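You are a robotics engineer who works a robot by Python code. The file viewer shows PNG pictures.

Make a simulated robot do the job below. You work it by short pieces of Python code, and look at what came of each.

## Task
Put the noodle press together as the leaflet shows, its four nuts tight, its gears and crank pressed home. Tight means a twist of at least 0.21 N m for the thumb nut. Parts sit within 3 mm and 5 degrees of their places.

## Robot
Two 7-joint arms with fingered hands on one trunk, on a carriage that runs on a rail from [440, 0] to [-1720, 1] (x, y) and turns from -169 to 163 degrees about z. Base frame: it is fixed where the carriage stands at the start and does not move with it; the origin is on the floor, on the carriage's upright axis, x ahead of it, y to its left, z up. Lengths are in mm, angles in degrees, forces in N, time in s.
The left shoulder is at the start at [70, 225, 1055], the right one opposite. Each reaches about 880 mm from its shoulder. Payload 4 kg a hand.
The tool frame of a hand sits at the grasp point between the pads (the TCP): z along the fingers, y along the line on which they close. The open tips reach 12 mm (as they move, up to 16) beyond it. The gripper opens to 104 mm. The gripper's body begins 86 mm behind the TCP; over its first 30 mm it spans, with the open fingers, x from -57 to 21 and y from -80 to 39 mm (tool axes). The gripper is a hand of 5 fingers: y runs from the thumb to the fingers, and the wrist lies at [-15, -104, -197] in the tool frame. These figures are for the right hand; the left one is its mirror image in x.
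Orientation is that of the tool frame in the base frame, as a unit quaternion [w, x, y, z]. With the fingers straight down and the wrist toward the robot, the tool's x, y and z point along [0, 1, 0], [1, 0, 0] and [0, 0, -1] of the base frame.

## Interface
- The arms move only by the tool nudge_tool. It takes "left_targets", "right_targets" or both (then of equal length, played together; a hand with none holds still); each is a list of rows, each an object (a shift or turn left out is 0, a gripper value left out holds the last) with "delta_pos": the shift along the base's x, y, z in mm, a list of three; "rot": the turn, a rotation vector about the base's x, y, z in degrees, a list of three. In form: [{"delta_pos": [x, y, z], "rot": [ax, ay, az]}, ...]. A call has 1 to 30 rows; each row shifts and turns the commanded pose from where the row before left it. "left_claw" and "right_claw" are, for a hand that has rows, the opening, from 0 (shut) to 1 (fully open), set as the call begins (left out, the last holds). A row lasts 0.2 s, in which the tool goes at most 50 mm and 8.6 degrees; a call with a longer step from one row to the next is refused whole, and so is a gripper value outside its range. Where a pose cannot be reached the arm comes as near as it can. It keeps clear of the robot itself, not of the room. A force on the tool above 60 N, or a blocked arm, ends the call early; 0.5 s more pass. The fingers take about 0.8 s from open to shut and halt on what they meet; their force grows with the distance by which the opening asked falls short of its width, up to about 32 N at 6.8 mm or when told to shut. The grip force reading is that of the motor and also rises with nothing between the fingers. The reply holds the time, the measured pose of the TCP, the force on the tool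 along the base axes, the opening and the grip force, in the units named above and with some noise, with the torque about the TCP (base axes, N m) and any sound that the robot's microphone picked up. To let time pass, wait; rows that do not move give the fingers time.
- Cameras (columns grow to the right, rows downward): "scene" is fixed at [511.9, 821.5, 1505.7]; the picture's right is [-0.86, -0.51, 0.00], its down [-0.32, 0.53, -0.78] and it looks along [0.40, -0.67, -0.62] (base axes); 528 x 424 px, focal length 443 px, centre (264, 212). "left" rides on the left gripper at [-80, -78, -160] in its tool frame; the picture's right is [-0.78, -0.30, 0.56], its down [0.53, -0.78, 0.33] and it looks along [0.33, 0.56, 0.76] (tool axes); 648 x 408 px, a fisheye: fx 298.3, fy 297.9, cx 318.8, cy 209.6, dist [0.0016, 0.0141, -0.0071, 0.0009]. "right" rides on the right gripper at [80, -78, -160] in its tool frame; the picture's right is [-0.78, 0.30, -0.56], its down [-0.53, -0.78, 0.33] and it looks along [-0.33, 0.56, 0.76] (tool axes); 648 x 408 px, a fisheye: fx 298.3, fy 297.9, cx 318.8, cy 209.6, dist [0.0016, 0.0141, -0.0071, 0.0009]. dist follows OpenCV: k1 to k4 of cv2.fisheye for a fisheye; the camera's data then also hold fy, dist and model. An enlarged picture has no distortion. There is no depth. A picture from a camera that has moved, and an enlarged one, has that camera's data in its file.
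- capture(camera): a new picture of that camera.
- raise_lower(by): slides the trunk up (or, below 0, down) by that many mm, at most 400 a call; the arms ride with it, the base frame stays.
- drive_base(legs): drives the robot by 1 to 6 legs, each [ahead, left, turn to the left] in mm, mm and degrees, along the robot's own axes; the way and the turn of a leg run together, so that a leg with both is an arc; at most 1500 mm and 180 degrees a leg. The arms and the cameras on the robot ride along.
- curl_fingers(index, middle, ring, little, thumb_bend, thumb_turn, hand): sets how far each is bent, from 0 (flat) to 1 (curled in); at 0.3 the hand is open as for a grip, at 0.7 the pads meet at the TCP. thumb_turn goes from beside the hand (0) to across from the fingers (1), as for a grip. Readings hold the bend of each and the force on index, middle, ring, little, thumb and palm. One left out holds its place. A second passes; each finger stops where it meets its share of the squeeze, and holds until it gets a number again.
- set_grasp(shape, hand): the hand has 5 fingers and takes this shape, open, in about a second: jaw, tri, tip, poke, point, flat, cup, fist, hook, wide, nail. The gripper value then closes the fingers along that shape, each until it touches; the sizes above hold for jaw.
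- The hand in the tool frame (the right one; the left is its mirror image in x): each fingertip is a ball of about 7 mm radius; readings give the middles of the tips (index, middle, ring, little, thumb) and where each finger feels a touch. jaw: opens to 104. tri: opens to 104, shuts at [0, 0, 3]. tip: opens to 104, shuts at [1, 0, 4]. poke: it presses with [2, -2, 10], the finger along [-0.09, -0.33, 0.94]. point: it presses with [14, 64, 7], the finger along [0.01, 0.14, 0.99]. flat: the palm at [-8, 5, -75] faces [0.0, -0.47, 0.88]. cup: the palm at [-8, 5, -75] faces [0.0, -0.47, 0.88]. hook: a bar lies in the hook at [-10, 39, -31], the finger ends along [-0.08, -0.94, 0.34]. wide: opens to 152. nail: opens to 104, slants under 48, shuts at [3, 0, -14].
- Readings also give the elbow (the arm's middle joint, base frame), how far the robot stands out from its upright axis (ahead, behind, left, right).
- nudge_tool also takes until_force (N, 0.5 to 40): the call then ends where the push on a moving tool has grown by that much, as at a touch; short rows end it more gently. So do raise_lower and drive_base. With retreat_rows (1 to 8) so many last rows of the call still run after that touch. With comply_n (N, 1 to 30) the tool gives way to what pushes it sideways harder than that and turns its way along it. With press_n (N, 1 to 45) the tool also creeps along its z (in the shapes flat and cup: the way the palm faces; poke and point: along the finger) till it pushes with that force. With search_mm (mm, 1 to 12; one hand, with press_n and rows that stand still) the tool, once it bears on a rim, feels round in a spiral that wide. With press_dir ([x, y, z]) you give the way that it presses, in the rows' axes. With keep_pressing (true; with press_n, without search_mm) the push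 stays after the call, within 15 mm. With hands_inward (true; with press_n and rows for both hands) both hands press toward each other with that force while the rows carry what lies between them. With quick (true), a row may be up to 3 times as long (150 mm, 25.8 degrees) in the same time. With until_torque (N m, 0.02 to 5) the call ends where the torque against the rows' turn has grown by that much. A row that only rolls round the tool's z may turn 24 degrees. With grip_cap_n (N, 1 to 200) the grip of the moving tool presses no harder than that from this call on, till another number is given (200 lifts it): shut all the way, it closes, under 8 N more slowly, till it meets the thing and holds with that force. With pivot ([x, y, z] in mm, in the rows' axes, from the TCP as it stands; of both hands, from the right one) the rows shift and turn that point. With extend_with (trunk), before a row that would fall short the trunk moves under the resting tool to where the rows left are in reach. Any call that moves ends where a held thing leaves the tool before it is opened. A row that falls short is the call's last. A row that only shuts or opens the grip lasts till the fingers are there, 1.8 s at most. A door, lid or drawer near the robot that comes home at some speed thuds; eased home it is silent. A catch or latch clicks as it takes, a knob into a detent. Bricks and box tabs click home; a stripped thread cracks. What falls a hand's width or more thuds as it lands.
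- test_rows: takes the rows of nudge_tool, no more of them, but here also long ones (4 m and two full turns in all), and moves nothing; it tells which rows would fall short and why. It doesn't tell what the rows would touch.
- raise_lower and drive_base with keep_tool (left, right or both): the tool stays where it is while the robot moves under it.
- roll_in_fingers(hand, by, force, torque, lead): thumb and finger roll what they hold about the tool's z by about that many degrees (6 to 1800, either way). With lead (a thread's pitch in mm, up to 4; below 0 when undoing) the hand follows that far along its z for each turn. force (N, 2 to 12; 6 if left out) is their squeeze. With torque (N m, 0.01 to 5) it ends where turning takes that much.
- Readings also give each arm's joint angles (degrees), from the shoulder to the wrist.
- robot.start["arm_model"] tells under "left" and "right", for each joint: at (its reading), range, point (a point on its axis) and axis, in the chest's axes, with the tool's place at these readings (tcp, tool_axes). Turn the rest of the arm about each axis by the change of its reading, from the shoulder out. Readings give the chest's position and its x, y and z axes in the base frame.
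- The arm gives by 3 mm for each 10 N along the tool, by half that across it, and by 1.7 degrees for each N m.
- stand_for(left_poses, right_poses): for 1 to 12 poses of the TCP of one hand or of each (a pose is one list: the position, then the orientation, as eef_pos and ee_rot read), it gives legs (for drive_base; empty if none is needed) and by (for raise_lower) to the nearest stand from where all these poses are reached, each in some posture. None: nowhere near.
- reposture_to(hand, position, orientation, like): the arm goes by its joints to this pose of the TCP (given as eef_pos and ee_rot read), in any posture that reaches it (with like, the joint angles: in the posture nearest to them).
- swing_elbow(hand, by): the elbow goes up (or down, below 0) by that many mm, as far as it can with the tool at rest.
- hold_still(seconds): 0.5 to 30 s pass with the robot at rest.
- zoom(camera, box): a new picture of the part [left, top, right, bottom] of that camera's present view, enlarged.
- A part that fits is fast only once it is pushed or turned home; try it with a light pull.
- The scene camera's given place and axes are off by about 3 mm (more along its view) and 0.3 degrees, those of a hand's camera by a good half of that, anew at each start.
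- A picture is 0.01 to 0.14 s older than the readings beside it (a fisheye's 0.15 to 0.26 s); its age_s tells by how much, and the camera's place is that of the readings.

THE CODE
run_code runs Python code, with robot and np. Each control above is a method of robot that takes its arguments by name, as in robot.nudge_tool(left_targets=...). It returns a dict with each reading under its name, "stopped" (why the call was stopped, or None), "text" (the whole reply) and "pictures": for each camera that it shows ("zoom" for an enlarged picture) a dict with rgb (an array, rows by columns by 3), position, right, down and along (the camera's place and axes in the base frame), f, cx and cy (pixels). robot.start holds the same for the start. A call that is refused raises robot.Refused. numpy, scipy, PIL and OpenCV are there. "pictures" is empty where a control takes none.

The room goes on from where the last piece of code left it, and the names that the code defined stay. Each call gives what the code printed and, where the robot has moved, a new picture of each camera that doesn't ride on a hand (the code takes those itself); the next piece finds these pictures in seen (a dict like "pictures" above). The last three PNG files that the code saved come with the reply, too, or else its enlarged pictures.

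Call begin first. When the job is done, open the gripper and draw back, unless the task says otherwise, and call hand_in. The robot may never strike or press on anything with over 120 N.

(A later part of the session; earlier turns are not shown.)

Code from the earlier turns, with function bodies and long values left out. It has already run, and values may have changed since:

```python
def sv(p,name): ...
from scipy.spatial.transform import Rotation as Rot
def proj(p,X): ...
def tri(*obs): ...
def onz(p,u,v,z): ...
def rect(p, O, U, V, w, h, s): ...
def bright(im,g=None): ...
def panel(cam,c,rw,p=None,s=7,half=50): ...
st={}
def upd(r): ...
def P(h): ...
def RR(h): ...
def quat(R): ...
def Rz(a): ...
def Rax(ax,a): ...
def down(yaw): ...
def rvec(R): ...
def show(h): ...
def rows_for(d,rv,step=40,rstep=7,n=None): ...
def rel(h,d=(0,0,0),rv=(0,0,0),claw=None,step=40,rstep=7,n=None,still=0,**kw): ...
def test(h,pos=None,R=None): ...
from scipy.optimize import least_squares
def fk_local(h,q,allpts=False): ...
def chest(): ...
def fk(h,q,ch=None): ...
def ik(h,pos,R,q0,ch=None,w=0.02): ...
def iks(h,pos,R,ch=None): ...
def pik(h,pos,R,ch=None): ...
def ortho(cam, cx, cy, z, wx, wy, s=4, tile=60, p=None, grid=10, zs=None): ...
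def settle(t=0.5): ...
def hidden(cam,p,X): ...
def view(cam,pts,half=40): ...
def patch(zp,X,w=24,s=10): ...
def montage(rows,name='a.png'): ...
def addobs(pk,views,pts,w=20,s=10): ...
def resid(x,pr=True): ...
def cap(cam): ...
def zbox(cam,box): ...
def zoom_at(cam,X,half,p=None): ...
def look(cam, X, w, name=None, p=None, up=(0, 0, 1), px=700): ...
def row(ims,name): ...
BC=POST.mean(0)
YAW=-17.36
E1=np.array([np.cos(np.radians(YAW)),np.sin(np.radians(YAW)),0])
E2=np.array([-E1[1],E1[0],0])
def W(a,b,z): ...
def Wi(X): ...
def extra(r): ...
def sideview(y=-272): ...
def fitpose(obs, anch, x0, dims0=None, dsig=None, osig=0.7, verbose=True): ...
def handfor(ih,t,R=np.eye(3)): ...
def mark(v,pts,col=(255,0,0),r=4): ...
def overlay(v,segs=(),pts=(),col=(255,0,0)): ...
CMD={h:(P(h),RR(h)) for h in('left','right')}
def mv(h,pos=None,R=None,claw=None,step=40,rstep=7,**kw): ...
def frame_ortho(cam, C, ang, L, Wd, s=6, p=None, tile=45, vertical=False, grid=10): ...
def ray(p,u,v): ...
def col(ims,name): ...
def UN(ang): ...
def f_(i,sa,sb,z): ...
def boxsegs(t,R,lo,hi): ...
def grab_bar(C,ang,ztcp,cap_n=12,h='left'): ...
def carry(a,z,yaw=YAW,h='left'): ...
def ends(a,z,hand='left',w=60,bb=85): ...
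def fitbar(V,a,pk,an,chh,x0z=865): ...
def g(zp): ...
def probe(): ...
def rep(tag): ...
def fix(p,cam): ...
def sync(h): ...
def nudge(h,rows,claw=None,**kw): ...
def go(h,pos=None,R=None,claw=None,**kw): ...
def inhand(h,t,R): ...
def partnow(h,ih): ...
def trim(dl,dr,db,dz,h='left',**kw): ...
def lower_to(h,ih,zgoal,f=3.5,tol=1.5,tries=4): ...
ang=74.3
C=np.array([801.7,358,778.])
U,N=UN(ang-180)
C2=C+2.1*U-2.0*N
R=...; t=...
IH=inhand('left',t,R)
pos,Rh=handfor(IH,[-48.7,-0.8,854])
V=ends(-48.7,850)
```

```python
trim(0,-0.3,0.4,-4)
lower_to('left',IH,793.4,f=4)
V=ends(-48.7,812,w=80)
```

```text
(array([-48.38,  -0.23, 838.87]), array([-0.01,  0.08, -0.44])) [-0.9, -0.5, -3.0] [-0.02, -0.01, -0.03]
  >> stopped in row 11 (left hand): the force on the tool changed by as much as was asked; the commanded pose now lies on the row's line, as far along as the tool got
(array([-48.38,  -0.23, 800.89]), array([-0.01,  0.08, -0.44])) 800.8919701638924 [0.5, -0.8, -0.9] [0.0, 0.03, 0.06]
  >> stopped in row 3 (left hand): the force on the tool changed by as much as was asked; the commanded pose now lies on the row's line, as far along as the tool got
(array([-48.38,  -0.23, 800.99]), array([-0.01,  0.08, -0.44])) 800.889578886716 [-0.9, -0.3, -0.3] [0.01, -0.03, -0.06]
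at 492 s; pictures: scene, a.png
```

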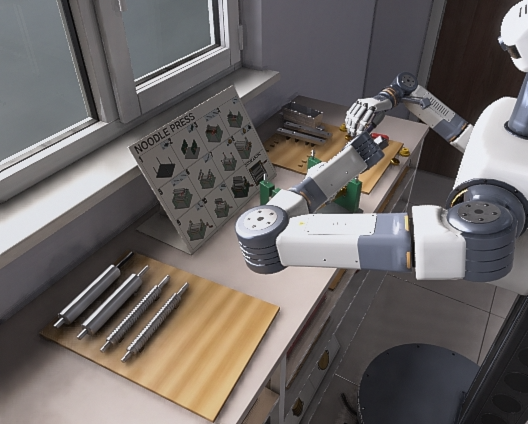

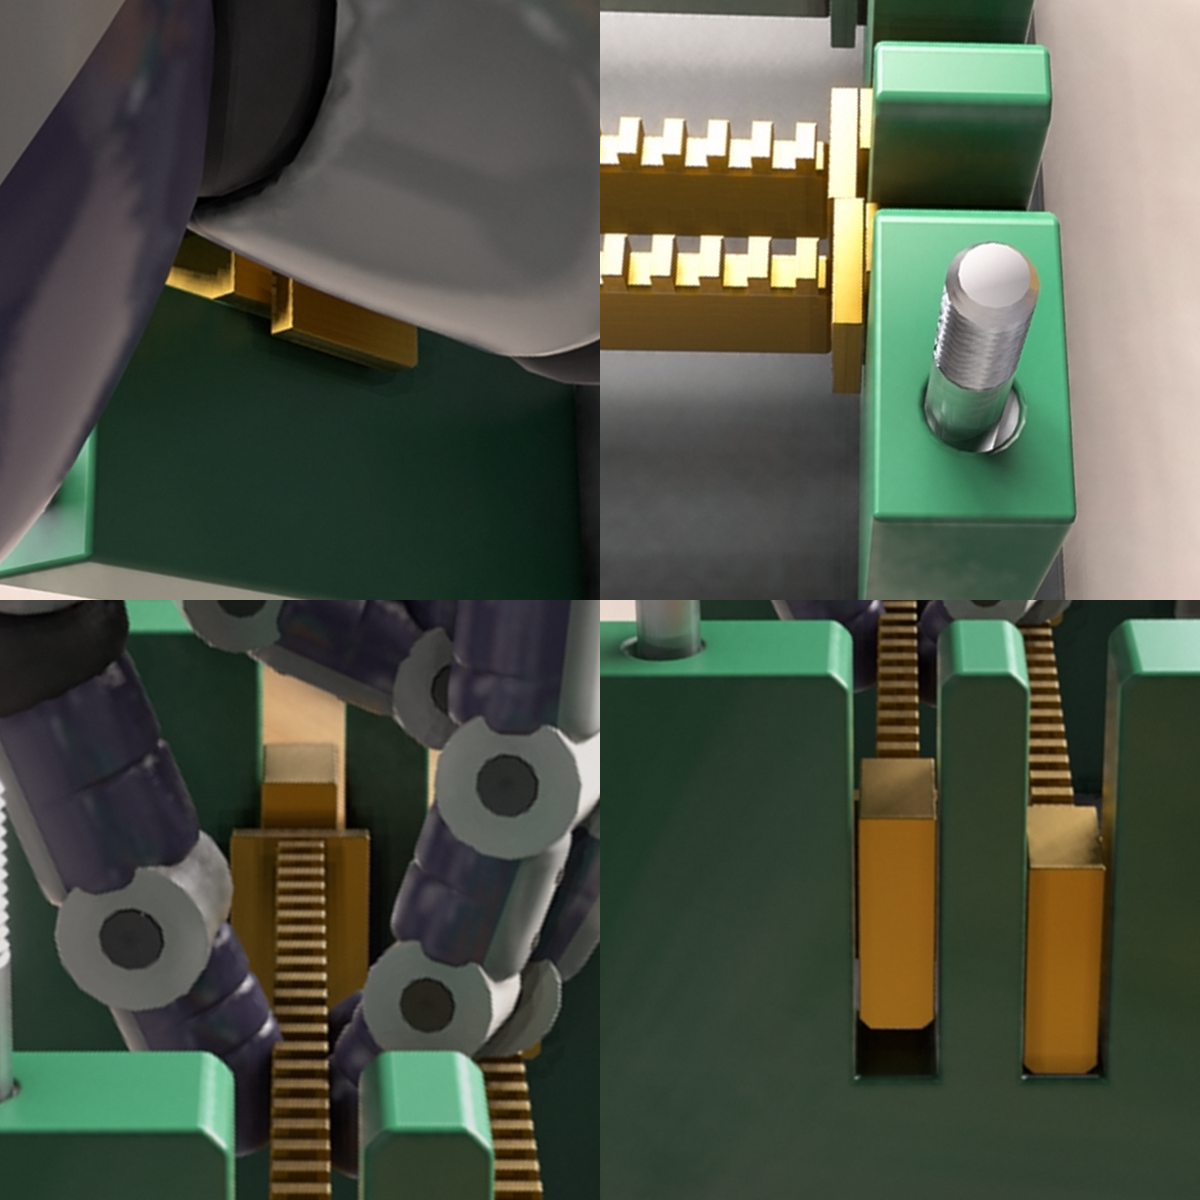

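```python
rel('left',[0,0,0.8],n=1)
rel('left',claw=0,still=4,grip_cap_n=2);show('left')
rel('left',claw=0.09,still=4);show('left')
rel('left',[0,0,30],step=6,still=1);show('left')
rel('left',[0,0,85],step=20,still=2)
p=cap('left');I,_=ortho('left',BC[0],BC[1],815,260,280,s=3.5,p=p,grid=0)
row([look('right',W(0,-60,815),190,px=900),I],'a.png')
```

```text
left t 493.9 pos [854.9 -53.1 823.2] y [ 0.96 -0.28  0.02] z [ 0.01 -0.04 -1.  ] F [0.0, -0.1, -2.0] T [-0.01, -0.01, -0.02] gap 1.8 grip 2.5 ff [1.4, 2.6, 0.0, 0.0, 2.3, 0.0] stop None
left t 495.9 pos [853.2 -54.2 823.5] y [ 0.96 -0.28  0.02] z [ 0.01 -0.04 -1.  ] F [-1.8, 0.3, 2.3] T [0.01, -0.06, 0.01] gap 7.8 grip 0.0 ff [0.0, 3.1, 0.0, 0.0, 0.1, 0.1] stop None
left t 497.3 pos [854.6 -52.5 853.3] y [ 0.96 -0.28  0.02] z [ 0.01 -0.04 -1.  ] F [0.1, -0.2, -1.0] T [0.0, -0.01, -0.01] gap 7.5 grip 0.2 ff [0.0, 0.0, 0.0, 0.0, 0.0, 0.1] stop None
at 499 s; pictures: scene, a.png
```

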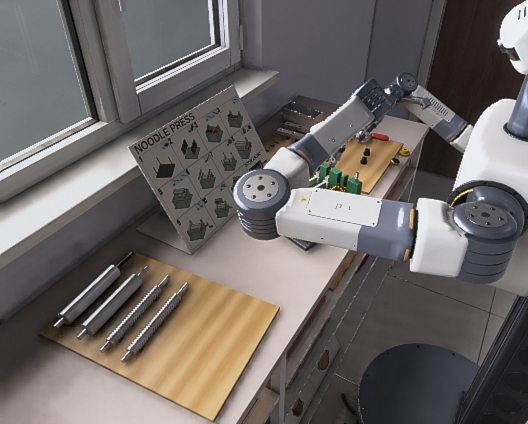

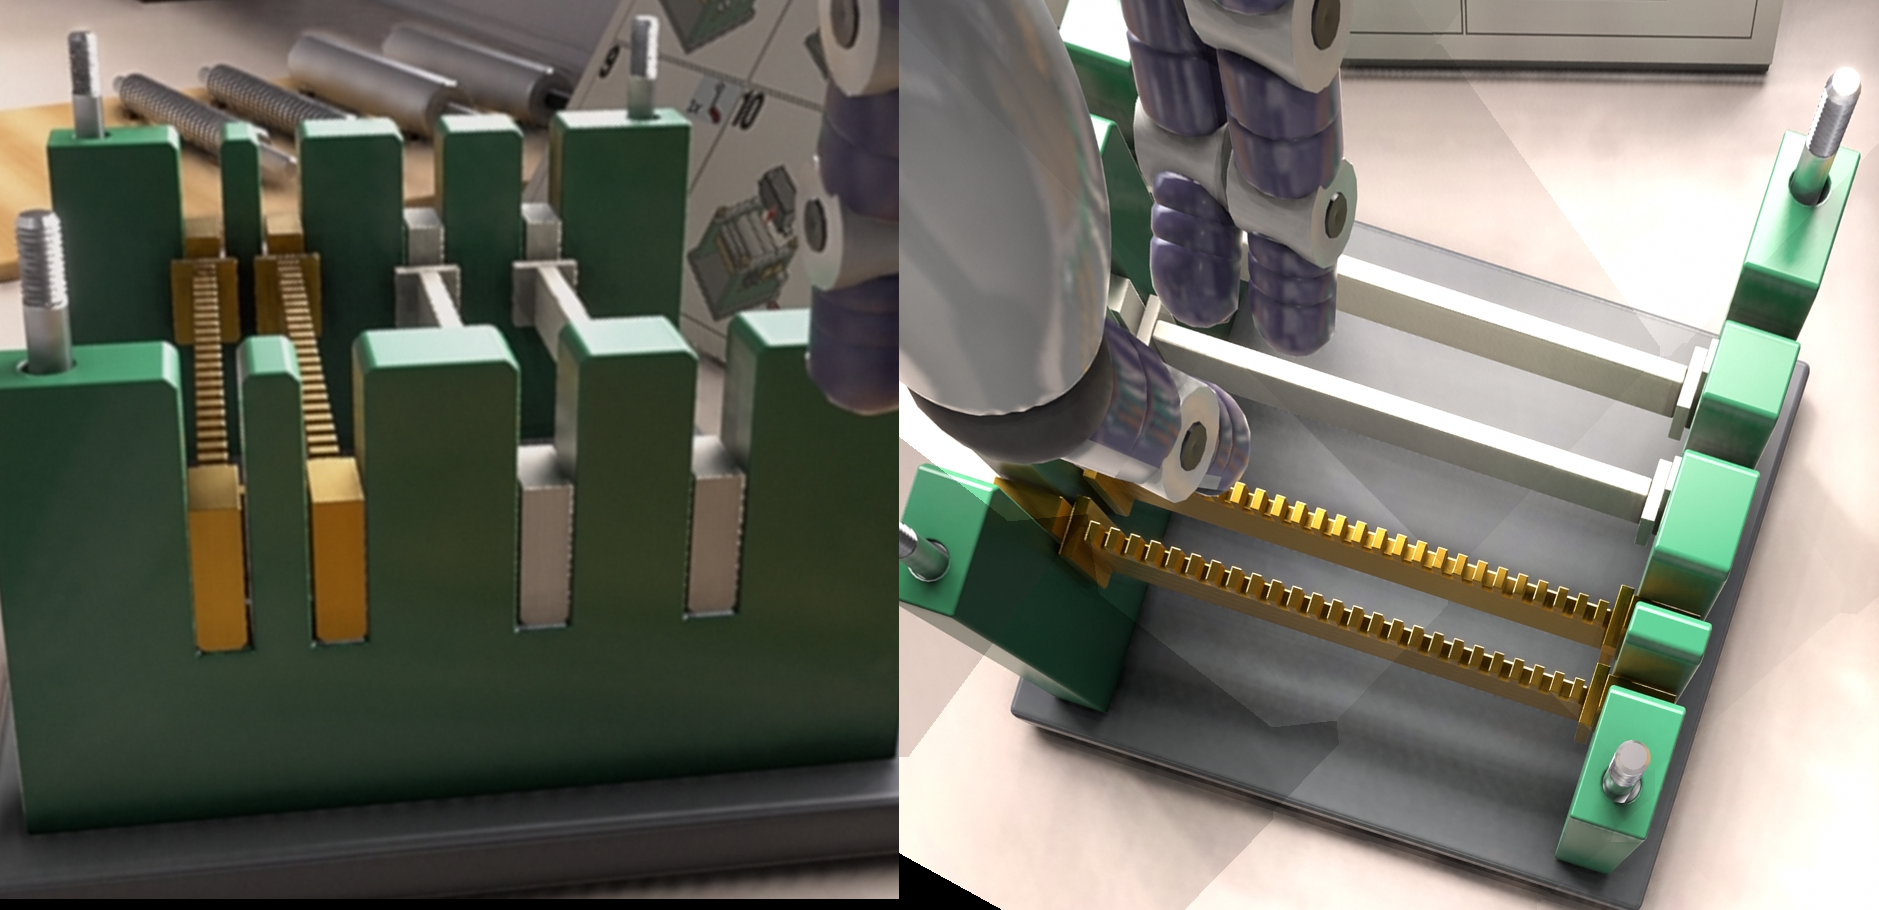

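```python
mv('left',[900,250,930],down(0),step=35)
go('left',[1060,500,900],down(4.5),claw=0.35,step=35);settle();p=cap('left');print(p['position'],st['left_joint angles']);sv(p,'b.png')
Cs=[[1007.5,440.5,762],[1056.5,444.3,762],[1115,448,768],[1178,453,768]]
vs=[frame_ortho('left',c,-85.5,280,44,p=p,s=5) for c in Cs[:2]]
go('left',[960,500,900],step=35);settle();p=cap('left');print(p['position'])
vs+=[frame_ortho('left',c,-85.5,280,44,p=p,s=5) for c in Cs]
col(vs,'a.png')
ch0=chest()
for dz in (0,120,250):
    ch=(ch0[0]+[0,0,dz],ch0[1])
    print('dz',dz,'toward 40');pik('left',W(-48.7,0,832),Rax(E2,-40)@down(YAW),ch)
    print('dz',dz,'away 35');pik('left',W(47.5,0,832),Rax(E2,35)@down(YAW),ch)
```

```text
[ 987.39  412.39 1058.47] [75.9, 66.4, -62.7, 76.6, 73.0, -66.4, 12.9]
[ 887.71  411.88 1058.11]
dz 0 toward 40
    [ 21.  15. -66. 133. -35. -78.  50.] margin 11 elbow [618. 294. 748.]
    [ 112.  -10. -137.  133. -164.  101.  -31.] margin 0 elbow [ 807.  154. 1170.]
    [  21.   15.  -66.  133.  145.   78. -130.] margin 11 elbow [618. 294. 748.]
    [  5.   6. -54. 133. -37. -67.  34.] margin 11 elbow [533. 243. 720.]
dz 0 away 35
    [ 89.   1. -90.  68.  88. -89.  50.] margin 24 elbow [ 834.  212. 1054.]
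    [  90.    1.  -91.   68.  -91.   87. -130.] margin 24 elbow [ 834.  212. 1060.]
    [ 82.   0. -78.  68.  76. -97.  49.] margin 18 elbow [ 831.  208. 1014.]
dz 120 toward 40
    [ 10.  20. -68. 119. -49. -61.  66.] margin 25 elbow [560. 322. 858.]
    [  12.   20.  -70.  119.  132.   62. -113.] margin 25 elbow [570. 326. 862.]
    [ -7.   9. -50. 119. -49. -45.  49.] margin 25 elbow [465. 266. 841.]
dz 120 away 35
    [ 67.  -2. -75.  63.  61. -91.  44.] margin 21 elbow [ 807.  197. 1048.]
    [  75.   -0.  -89.   63. -105.   83. -133.] margin 23 elbow [ 822.  203. 1091.]
dz 250 toward 40
    [  4.  17. -65.  96. -69. -47.  88.] margin 40 elbow [523. 306. 978.]
    [-22.  -9. -27.  96. -88.  -9.  72.] margin 14 elbow [384. 165. 991.]
    [  4.  17. -65.  96. 111.  47. -92.] margin 40 elbow [524. 306. 978.]
    [ -12.    5.  -44.   96.  101.   27. -101.] margin 28 elbow [436. 245. 973.]
dz 250 away 35
    [ 58.  -7. -80.  46.  56. -76.  37.] margin 16 elbow [ 779.  165. 1132.]
    [  66.   -7.  -99.   46. -105.   68. -140.] margin 16 elbow [ 799.  165. 1169.]
at 506 s; pictures: scene, b.png, a.png
```

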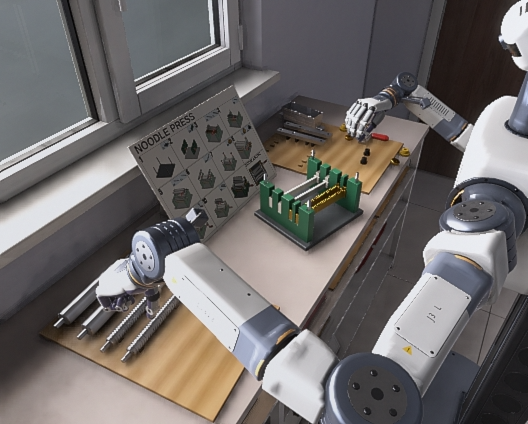

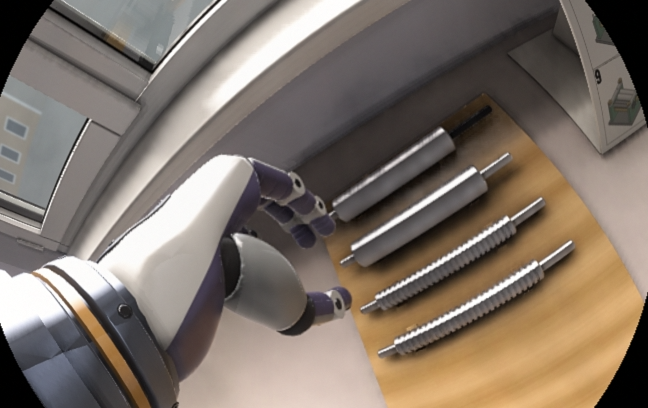

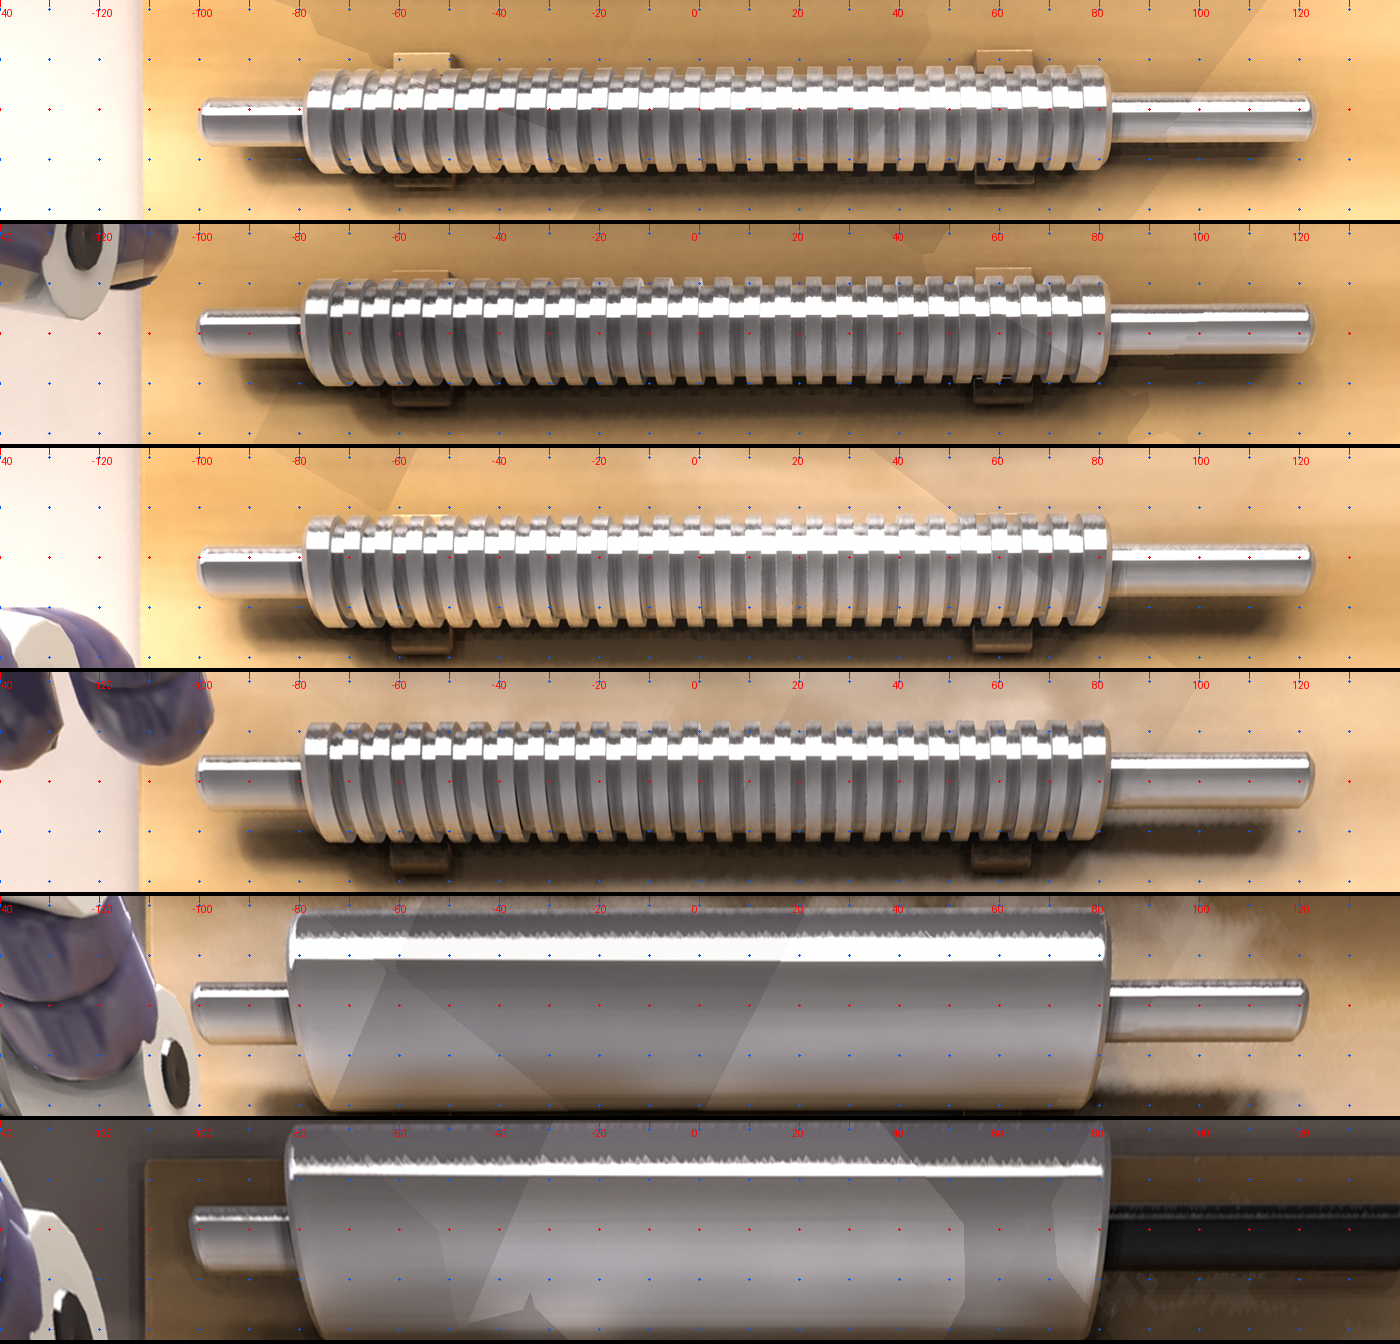

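```python
ang=94.5+0.2;U,N=UN(ang-180);C=np.array(Cs[0],float);C2=C+4.9*U-2.0*N
go('left',[C2[0],C2[1],800],down(ang-90),claw=0.36,step=25);settle()
a=frame_ortho('left',[C2[0],C2[1],762],ang-180,280,44,s=5)
mv('left',[C2[0],C2[1],765.2],step=5,until_force=3);settle();show('left');print(CMD['left'][0])
v0=look('left',[C2[0],C2[1],762],70)
rel('left',claw=0,still=5,grip_cap_n=18);show('left');print(st['left_fingertips'])
v1=look('left',[C2[0],C2[1],762],70)
rel('left',[0,0,10],step=3,still=3);show('left');print(st['left_fingertips'])
settle(1);print(st['left_fingertips'])
b=frame_ortho('left',[C2[0],C2[1],772],ang-180,280,44,s=5)
col([a,b],'a.png');row([v0,v1],'b.png')
```

```text
left t 510.6 pos [1005.5  435.3  765.3] y [1.   0.09 0.  ] z [-0.  0. -1.] F [-0.7, 0.0, 0.0] T [0.0, -0.01, 0.0] gap 35.0 grip 0.1 ff [0.0, 0.5, 0.0, 0.0, 0.0, 0.1] stop None
[1005.55  435.7   765.28]
left t 512.7 pos [1005.5  435.1  765.6] y [ 1.    0.09 -0.  ] z [-0.  0. -1.] F [1.2, -0.2, -0.1] T [0.03, 0.0, 0.01] gap 13.7 grip 17.9 ff [10.0, 7.9, 0.1, 0.1, 17.3, 0.0] stop None
[[-9.4, 15.1, 4.8], [9.6, 16.0, 4.3], [25.4, -6.3, -64.8], [35.7, -6.2, -69.2], [0.5, -14.7, 2.6]]
left t 514.2 pos [1006.8  436.5  776. ] y [ 1.    0.09 -0.  ] z [-0.  0. -1.] F [-0.7, 0.9, -3.3] T [0.04, -0.01, 0.01] gap 13.8 grip 17.8 ff [9.5, 7.3, 0.0, 0.1, 16.7, 0.0] stop None
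[[-9.4, 15.1, 4.8], [9.6, 16.0, 4.3], [24.9, -3.8, -65.5], [37.5, -6.0, -70.5], [0.1, -15.2, 2.8]]
[[-9.4, 15.1, 4.8], [9.6, 16.0, 4.3], [24.9, -3.8, -65.5], [37.5, -6.0, -70.5], [0.1, -15.2, 2.8]]
at 515 s; pictures: scene, a.png, b.png
```

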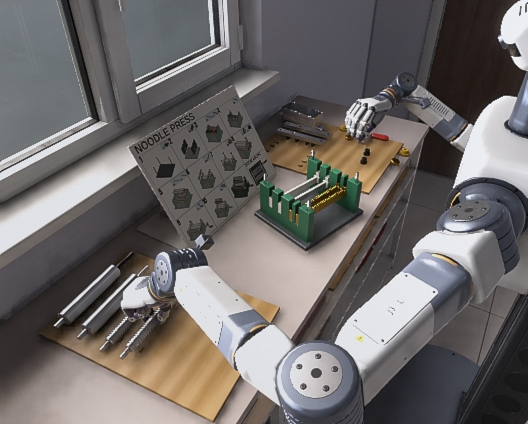

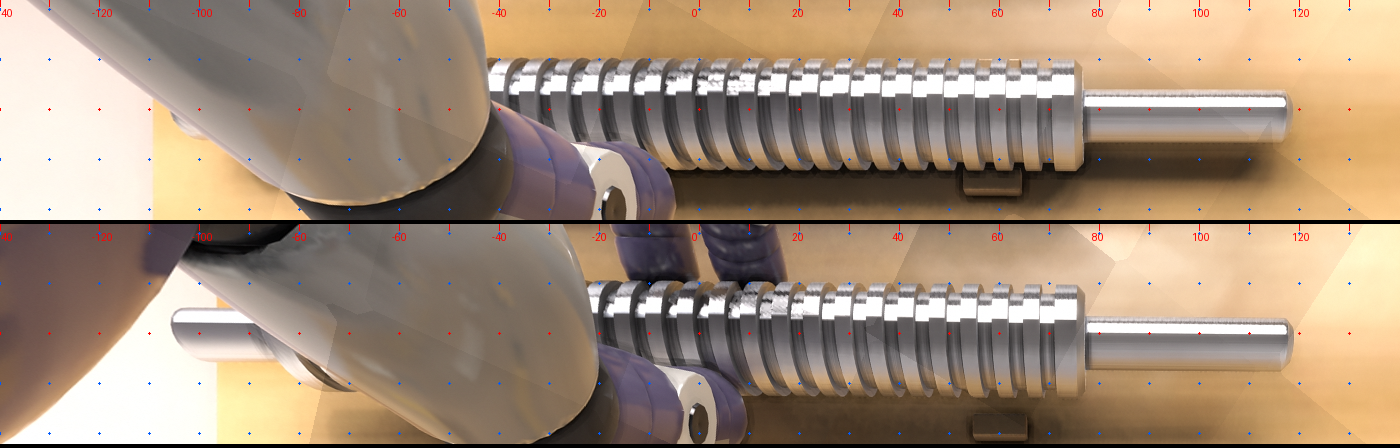

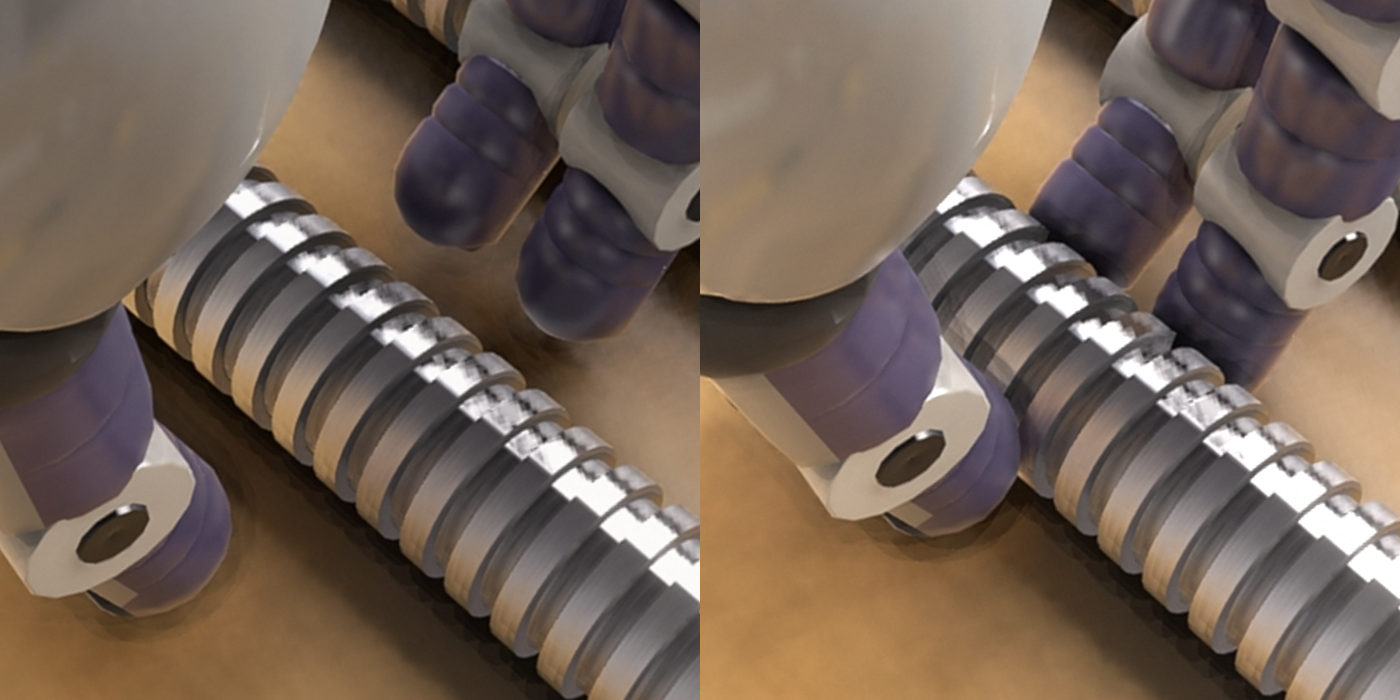

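```python
def carry(a,z,b=0,R=None,h='left',zt=930):
    R=down(YAW) if R is None else R
    p=CMD[h][0];mv(h,[p[0],p[1],zt],step=20)
    mv(h,[min(p[0],980),250,zt],step=25)
    mv(h,W(a,b,zt),R,step=22,rstep=4)
    mv('right',W(a+80,-250,890))
    go(h,W(a,b,z),step=12);settle();show(h);print(st[h+'_fingertips'])
def ends(a,z,hand='left',w=70,bb=92,br=-98):
    p=cap(hand);pr=cap('right')
    V=[look(hand,W(a,bb,z),w,p=p,px=600,up=E1),look(hand,W(a,br,z),w,p=p,px=600,up=E1),look('right',W(a,bb,z),w,p=pr,px=600),look('right',W(a,br,z),w,p=pr,px=600)]
    montage([[V[0]['rgb'],V[1]['rgb']],[V[2]['rgb'],V[3]['rgb']]]);return V
carry(-26.7,871,b=-2)
V=ends(-26.7,860)
```

```text
left t 525.6 pos [875.2 -60.2 869.6] y [ 0.95 -0.3  -0.  ] z [-0.   -0.01 -1.  ] F [0.3, 0.5, -2.9] T [0.01, -0.01, 0.0] gap 14.6 grip 17.8 ff [8.9, 6.6, 0.1, 0.1, 16.2, 0.0] stop None
[[-6.9, 15.1, 3.6], [8.2, 15.1, 3.7], [24.9, -3.8, -65.5], [37.5, -6.0, -70.5], [-0.8, -14.0, 2.6]]
at 526 s; pictures: scene, a.png
```

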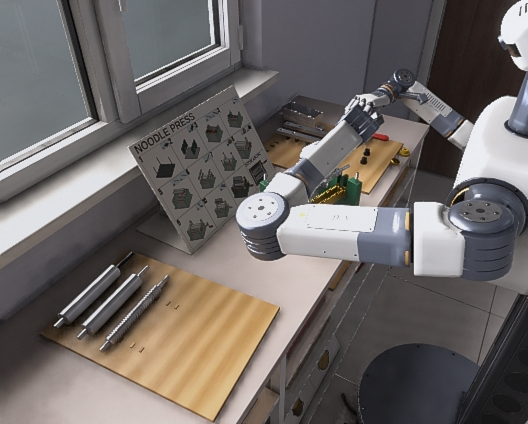

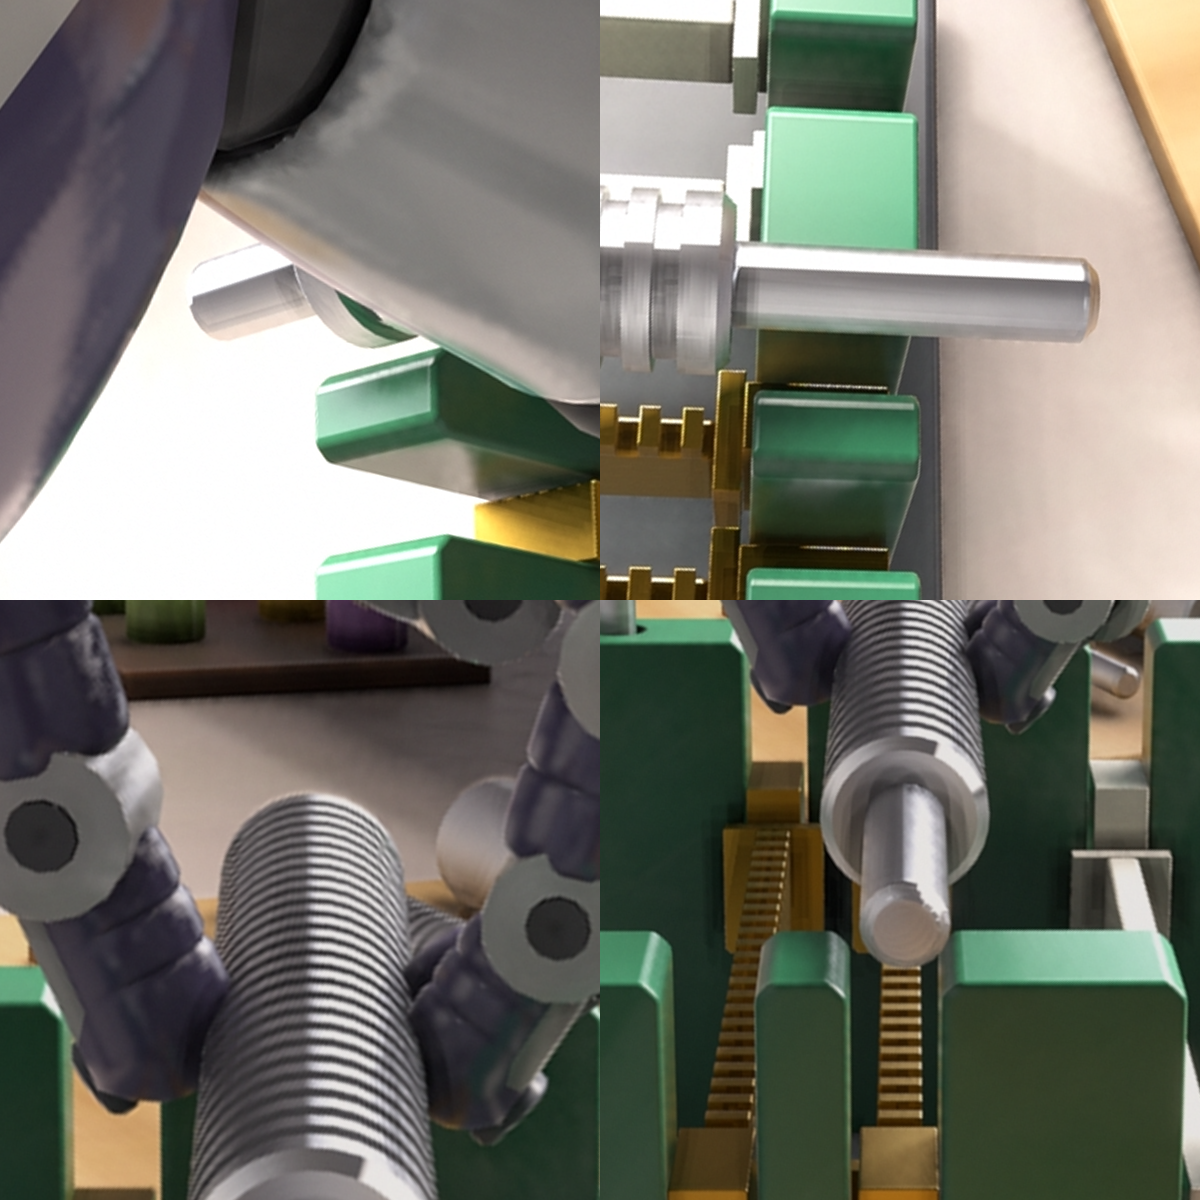

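```python
def fitrol(V,a,pk,an,z0=866,rl=119.7,verbose=True):
    pts={'0':(0,(0,100.4,0)),'1e':(1,(0,-rl,0)),'1b':(1,(0,-78.2,0)),'2':(2,(0,77,0)),'3e':(3,(0,-rl,0)),'3b':(3,(0,-77,0))}
    mk=lambda i,uv,pt:(V[i],'L' if i<2 else 'R',uv[0]%600,uv[1]%600,pt)
    obs=[mk(pts[k][0],uv,pts[k][1]) for k,uv in pk.items()]
    anch=[mk(i,uv,pt) for i,uv,pt in an]
    cams=['L','R']
    def f(x,raw=False):
        R=Rot.from_rotvec(np.radians([x[3],0,x[4]])).as_matrix();off={'L':x[5:8],'R':x[8:11]};out=[]
        for k,(v,c,u,w,pt) in enumerate(obs+anch):
            X=W(*(x[:3]+R@np.array(pt,float))) if k<len(obs) else W(*pt)
            o,d=ray(v,u,w);e=X-(o+off[c]);out.append(e-d*(e@d))
        return np.linalg.norm(out,axis=1) if raw else np.r_[np.ravel(out)/0.3,x[5:]/1.2]
    x=least_squares(f,np.r_[a,0,z0,0,0,np.zeros(6)]).x;R=Rot.from_rotvec(np.radians([x[3],0,x[4]])).as_matrix()
    print('pose',x[:5],'off',x[5:],'res',f(x,True));print('ends',x[:3]+R@[0,90,0],x[:3]+R@[0,-90,0],'tcp',Wi(CMD['left'][0]));return x[:3],R
a=-26.7
t,R=fitrol(V,a,{'0':(212,294),'1e':(494,300),'1b':(133,285),'2':(312,282),'3e':(303,327),'3b':(305,217)},
 [(1,(156,393),(a-5.5,-80.2,848)),(1,(317,396),(a-5.5,-99.5,848)),(0,(442,349),(a-5.5,80.2,848)),(3,(250,402),(a-5.5,-99.5,848)),(3,(343,402),(a+5.5,-99.5,848)),(3,(488,52),(8,80.2,848)),(3,(144,40),(-54.2,80.2,848))])
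IH=inhand('left',t,R)
pos,Rh=handfor(IH,[a,-0.6,862.5]);go('left',pos,Rh,step=3,rstep=1);print(partnow('left',IH))
V=ends(a,855)
```

```text
pose [-25.08   0.99 863.72   0.48  -0.48] off [ 2.25  0.79 -1.69  0.71  1.12 -1.05] res [0.59 0.12 0.24 0.62 0.21 0.18 0.75 0.5  0.71 0.7  0.72 0.44 2.07]
ends [-24.32  90.98 864.47] [-25.84 -89.01 862.97] tcp [-26.68  -1.82 870.74]
(array([-26.7,  -0.6, 862.5]), array([ 0., -0.,  0.]))
at 526 s; pictures: scene, a.png
```

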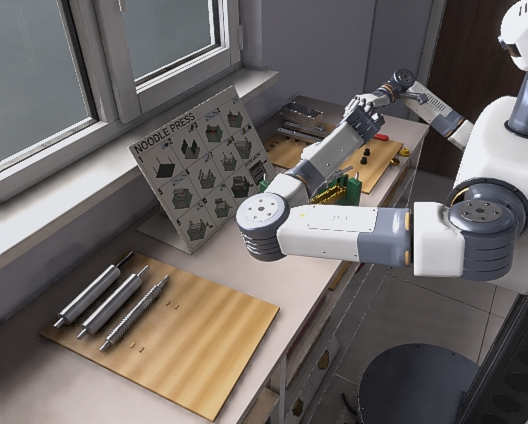

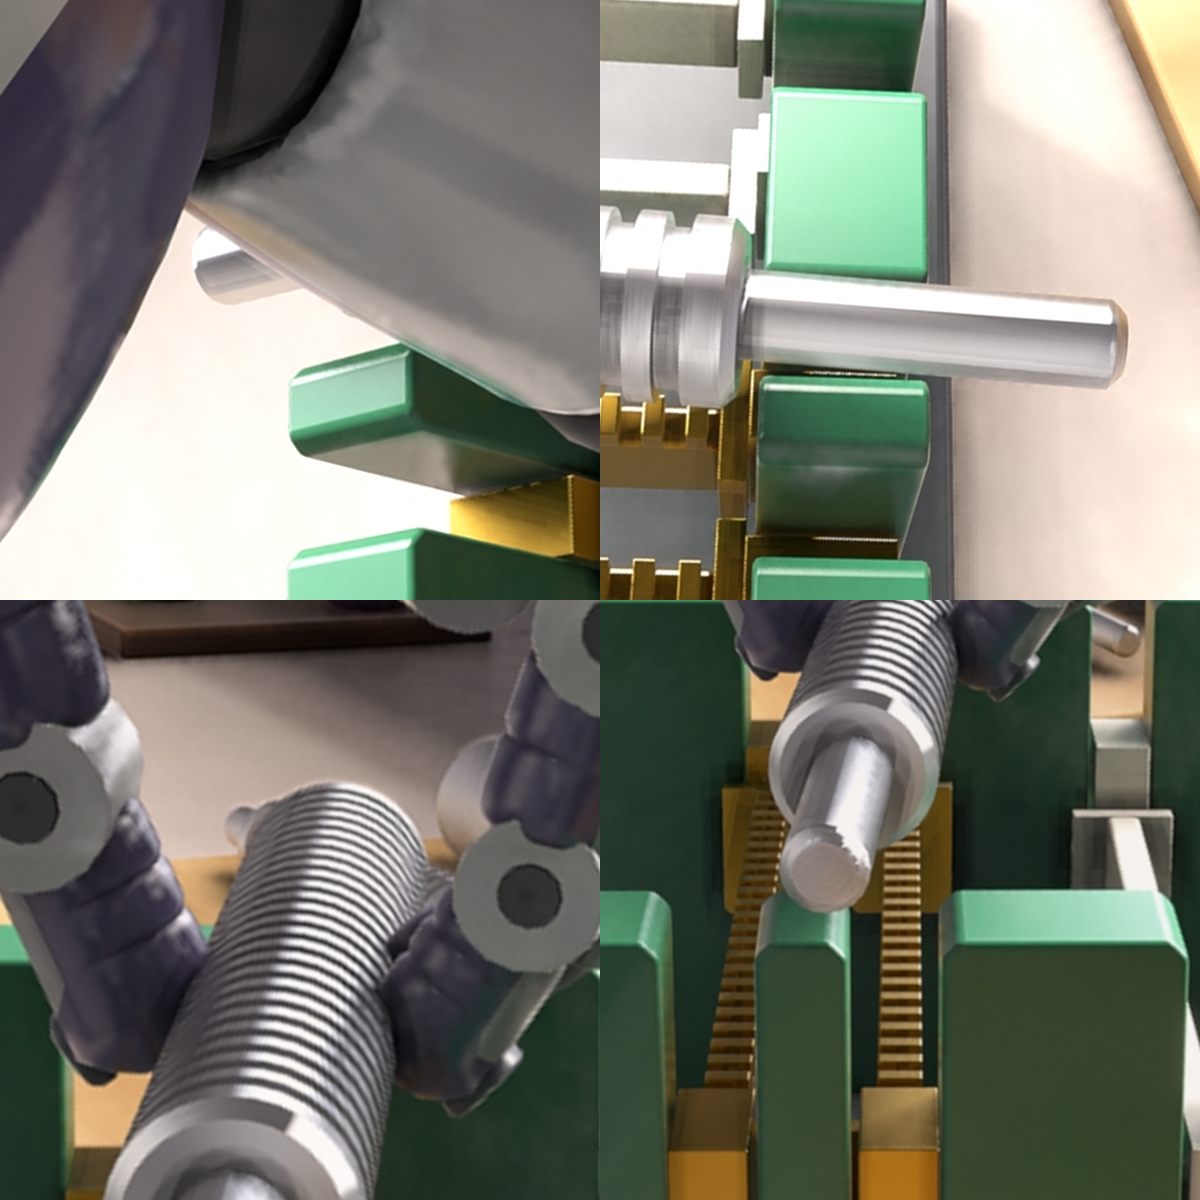

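```python
def tips(h): 
    f=st[h+'_fingertips'];return [f[0],f[1],f[4]],st[h+'_finger forces']
ims=[]
for i in range(4):
    settle();print(tips('left'));ims.append(look('right',W(a,-60,862),60,px=300)['rgb'])
rel('left',claw=0,still=3,grip_cap_n=12);ims2=[]
for i in range(4):
    settle();print(tips('left'));ims2.append(look('right',W(a,-60,862),60,px=300)['rgb'])
montage([ims,ims2])
```

```text
([[-8.9, 13.6, 4.6], [8.2, 15.1, 3.7], [0.9, -14.6, 3.1]], [8.5, 7.1, 0.1, 0.1, 16.2, 0.0])
([[-8.9, 13.6, 4.6], [8.2, 15.1, 3.7], [0.9, -14.6, 3.1]], [8.6, 6.4, 0.0, 0.1, 15.8, 0.1])
([[-8.9, 13.6, 4.6], [8.2, 15.1, 3.7], [0.2, -15.0, 3.4]], [8.6, 6.5, 0.0, 0.1, 15.8, 0.1])
([[-8.9, 13.6, 4.6], [8.2, 15.1, 3.7], [0.2, -15.0, 3.4]], [8.6, 6.3, 0.0, 0.1, 15.8, 0.0])
([[-9.7, 14.5, 3.6], [9.2, 14.9, 4.6], [-0.8, -15.7, 3.5]], [6.8, 3.7, 0.1, 0.0, 10.8, 0.0])
([[-9.7, 14.5, 3.6], [9.2, 14.9, 4.6], [-0.8, -15.7, 3.5]], [6.8, 3.8, 0.0, 0.1, 10.9, 0.0])
([[-9.7, 14.5, 3.6], [9.2, 14.9, 4.6], [-0.8, -15.7, 3.5]], [6.8, 3.8, 0.0, 0.0, 10.8, 0.0])
([[-9.7, 14.5, 3.6], [9.2, 14.9, 4.6], [0.3, -15.0, 2.3]], [6.4, 4.4, 0.0, 0.0, 10.9, 0.1])
at 531 s; pictures: scene, a.png
```

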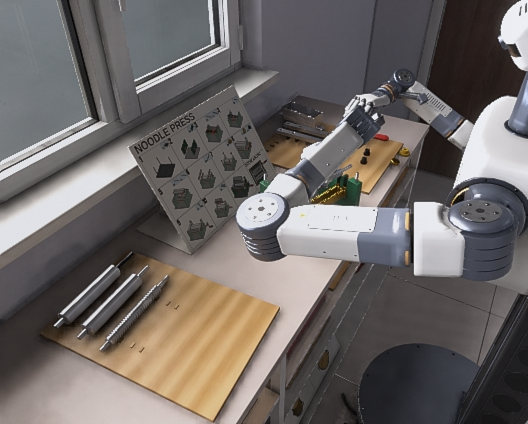

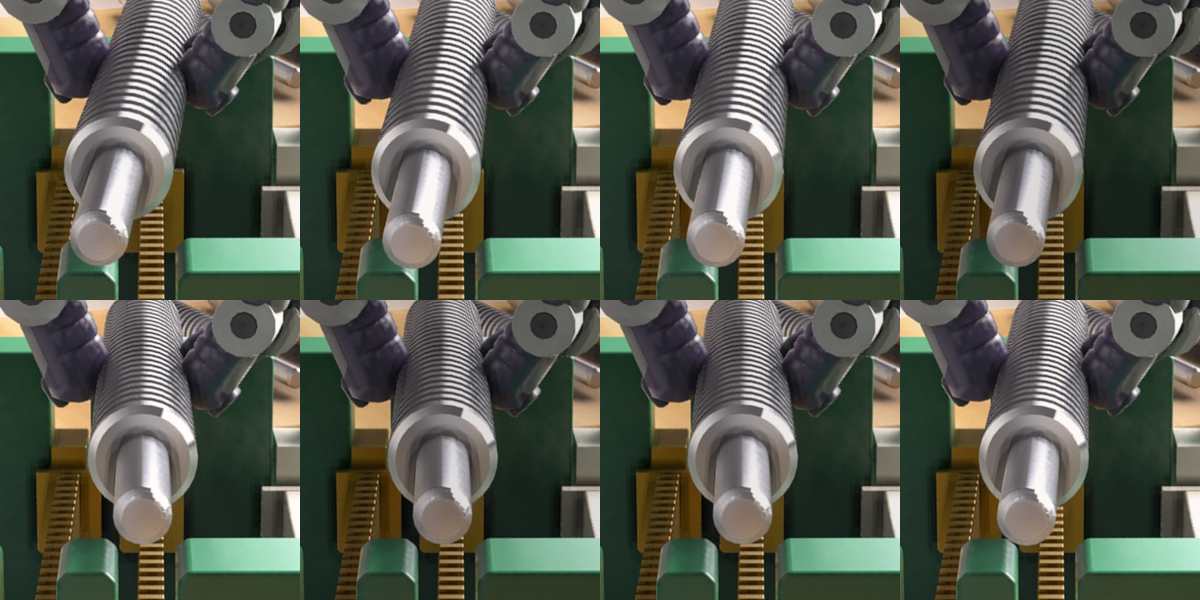

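```python
trim(0,1.5,0.3,-7)
V=ends(a,852)
```

```text
(array([-25.92,  -0.28, 855.46]), array([ 0.  , -0.05,  0.45])) [-0.4, 1.0, -3.1] [-0.05, 0.0, 0.02]
at 533 s; pictures: scene, a.png
```

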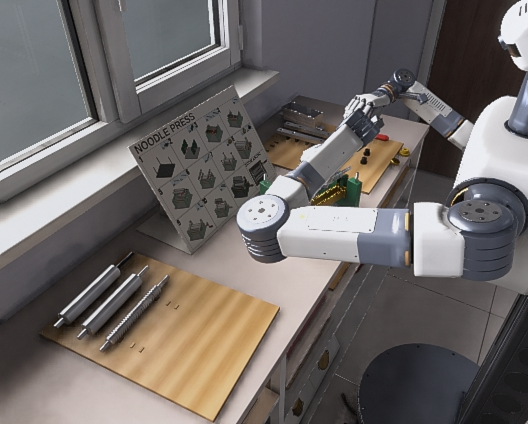

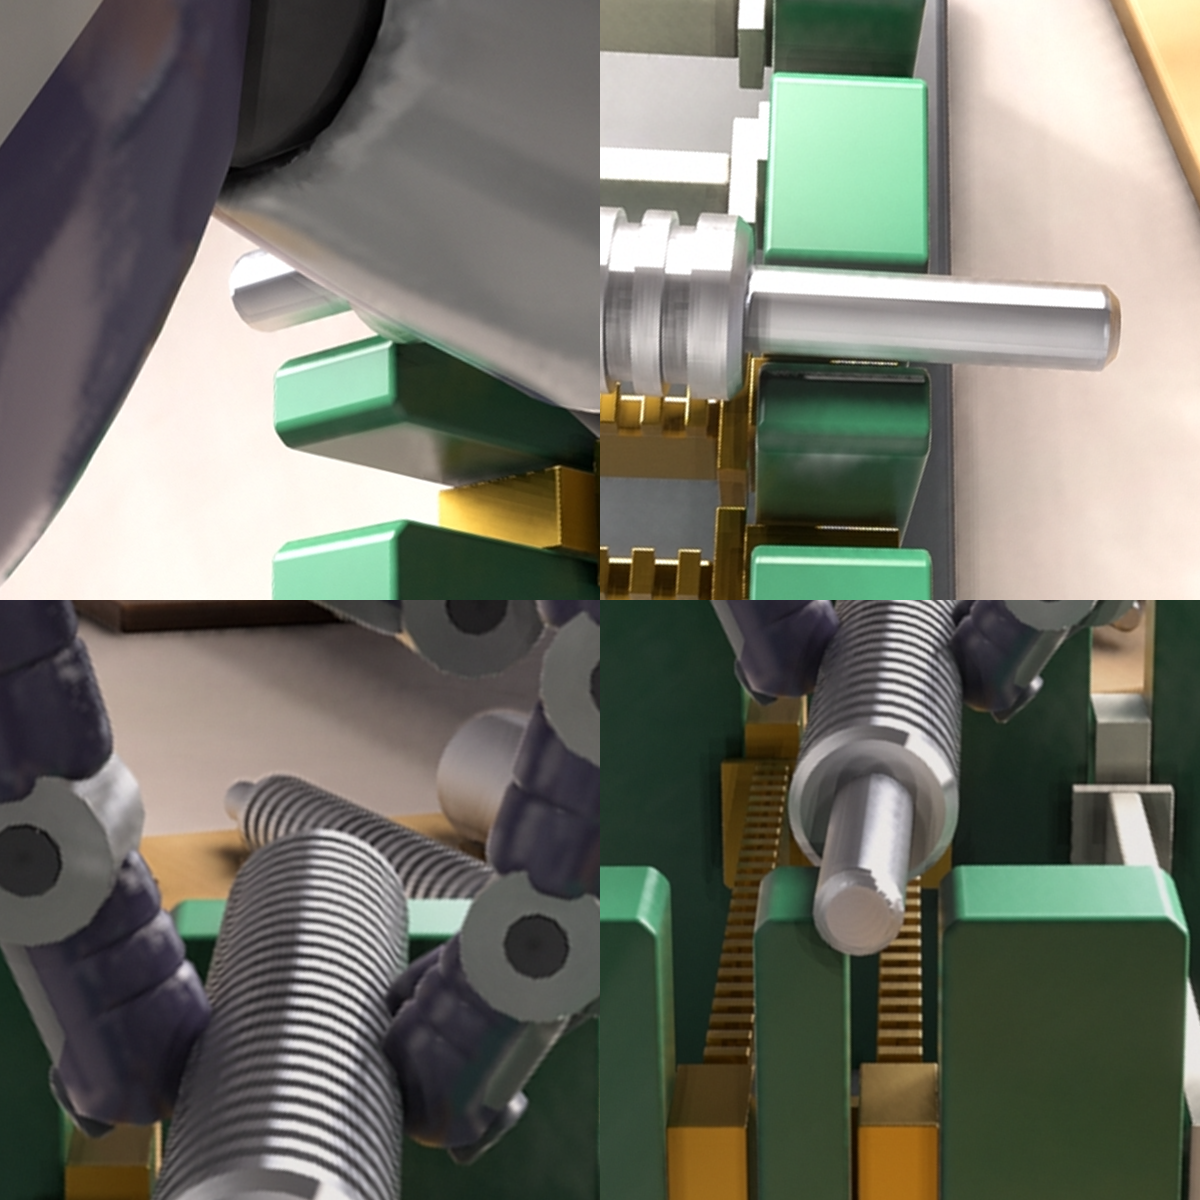

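```python
trim(-2.3,2.9,0.2,0)
v0=look('right',W(a,-60,855),60,px=400)
r=rel('left',[0,0,-10],step=2,until_force=4);settle();print(partnow('left',IH),st['left_wrist_force'],st['left_torque'])
V=ends(a,845)
```

```text
(array([-25.71,  -0.04, 855.46]), array([ 0.01, -0.05,  2.11])) [0.1, -0.1, -3.2] [-0.01, 0.03, 0.02]
(array([-25.71,  -0.04, 845.46]), array([ 0.01, -0.05,  2.11])) [0.0, -0.9, -4.0] [0.01, -0.03, -0.03]
at 536 s; pictures: scene, a.png
```

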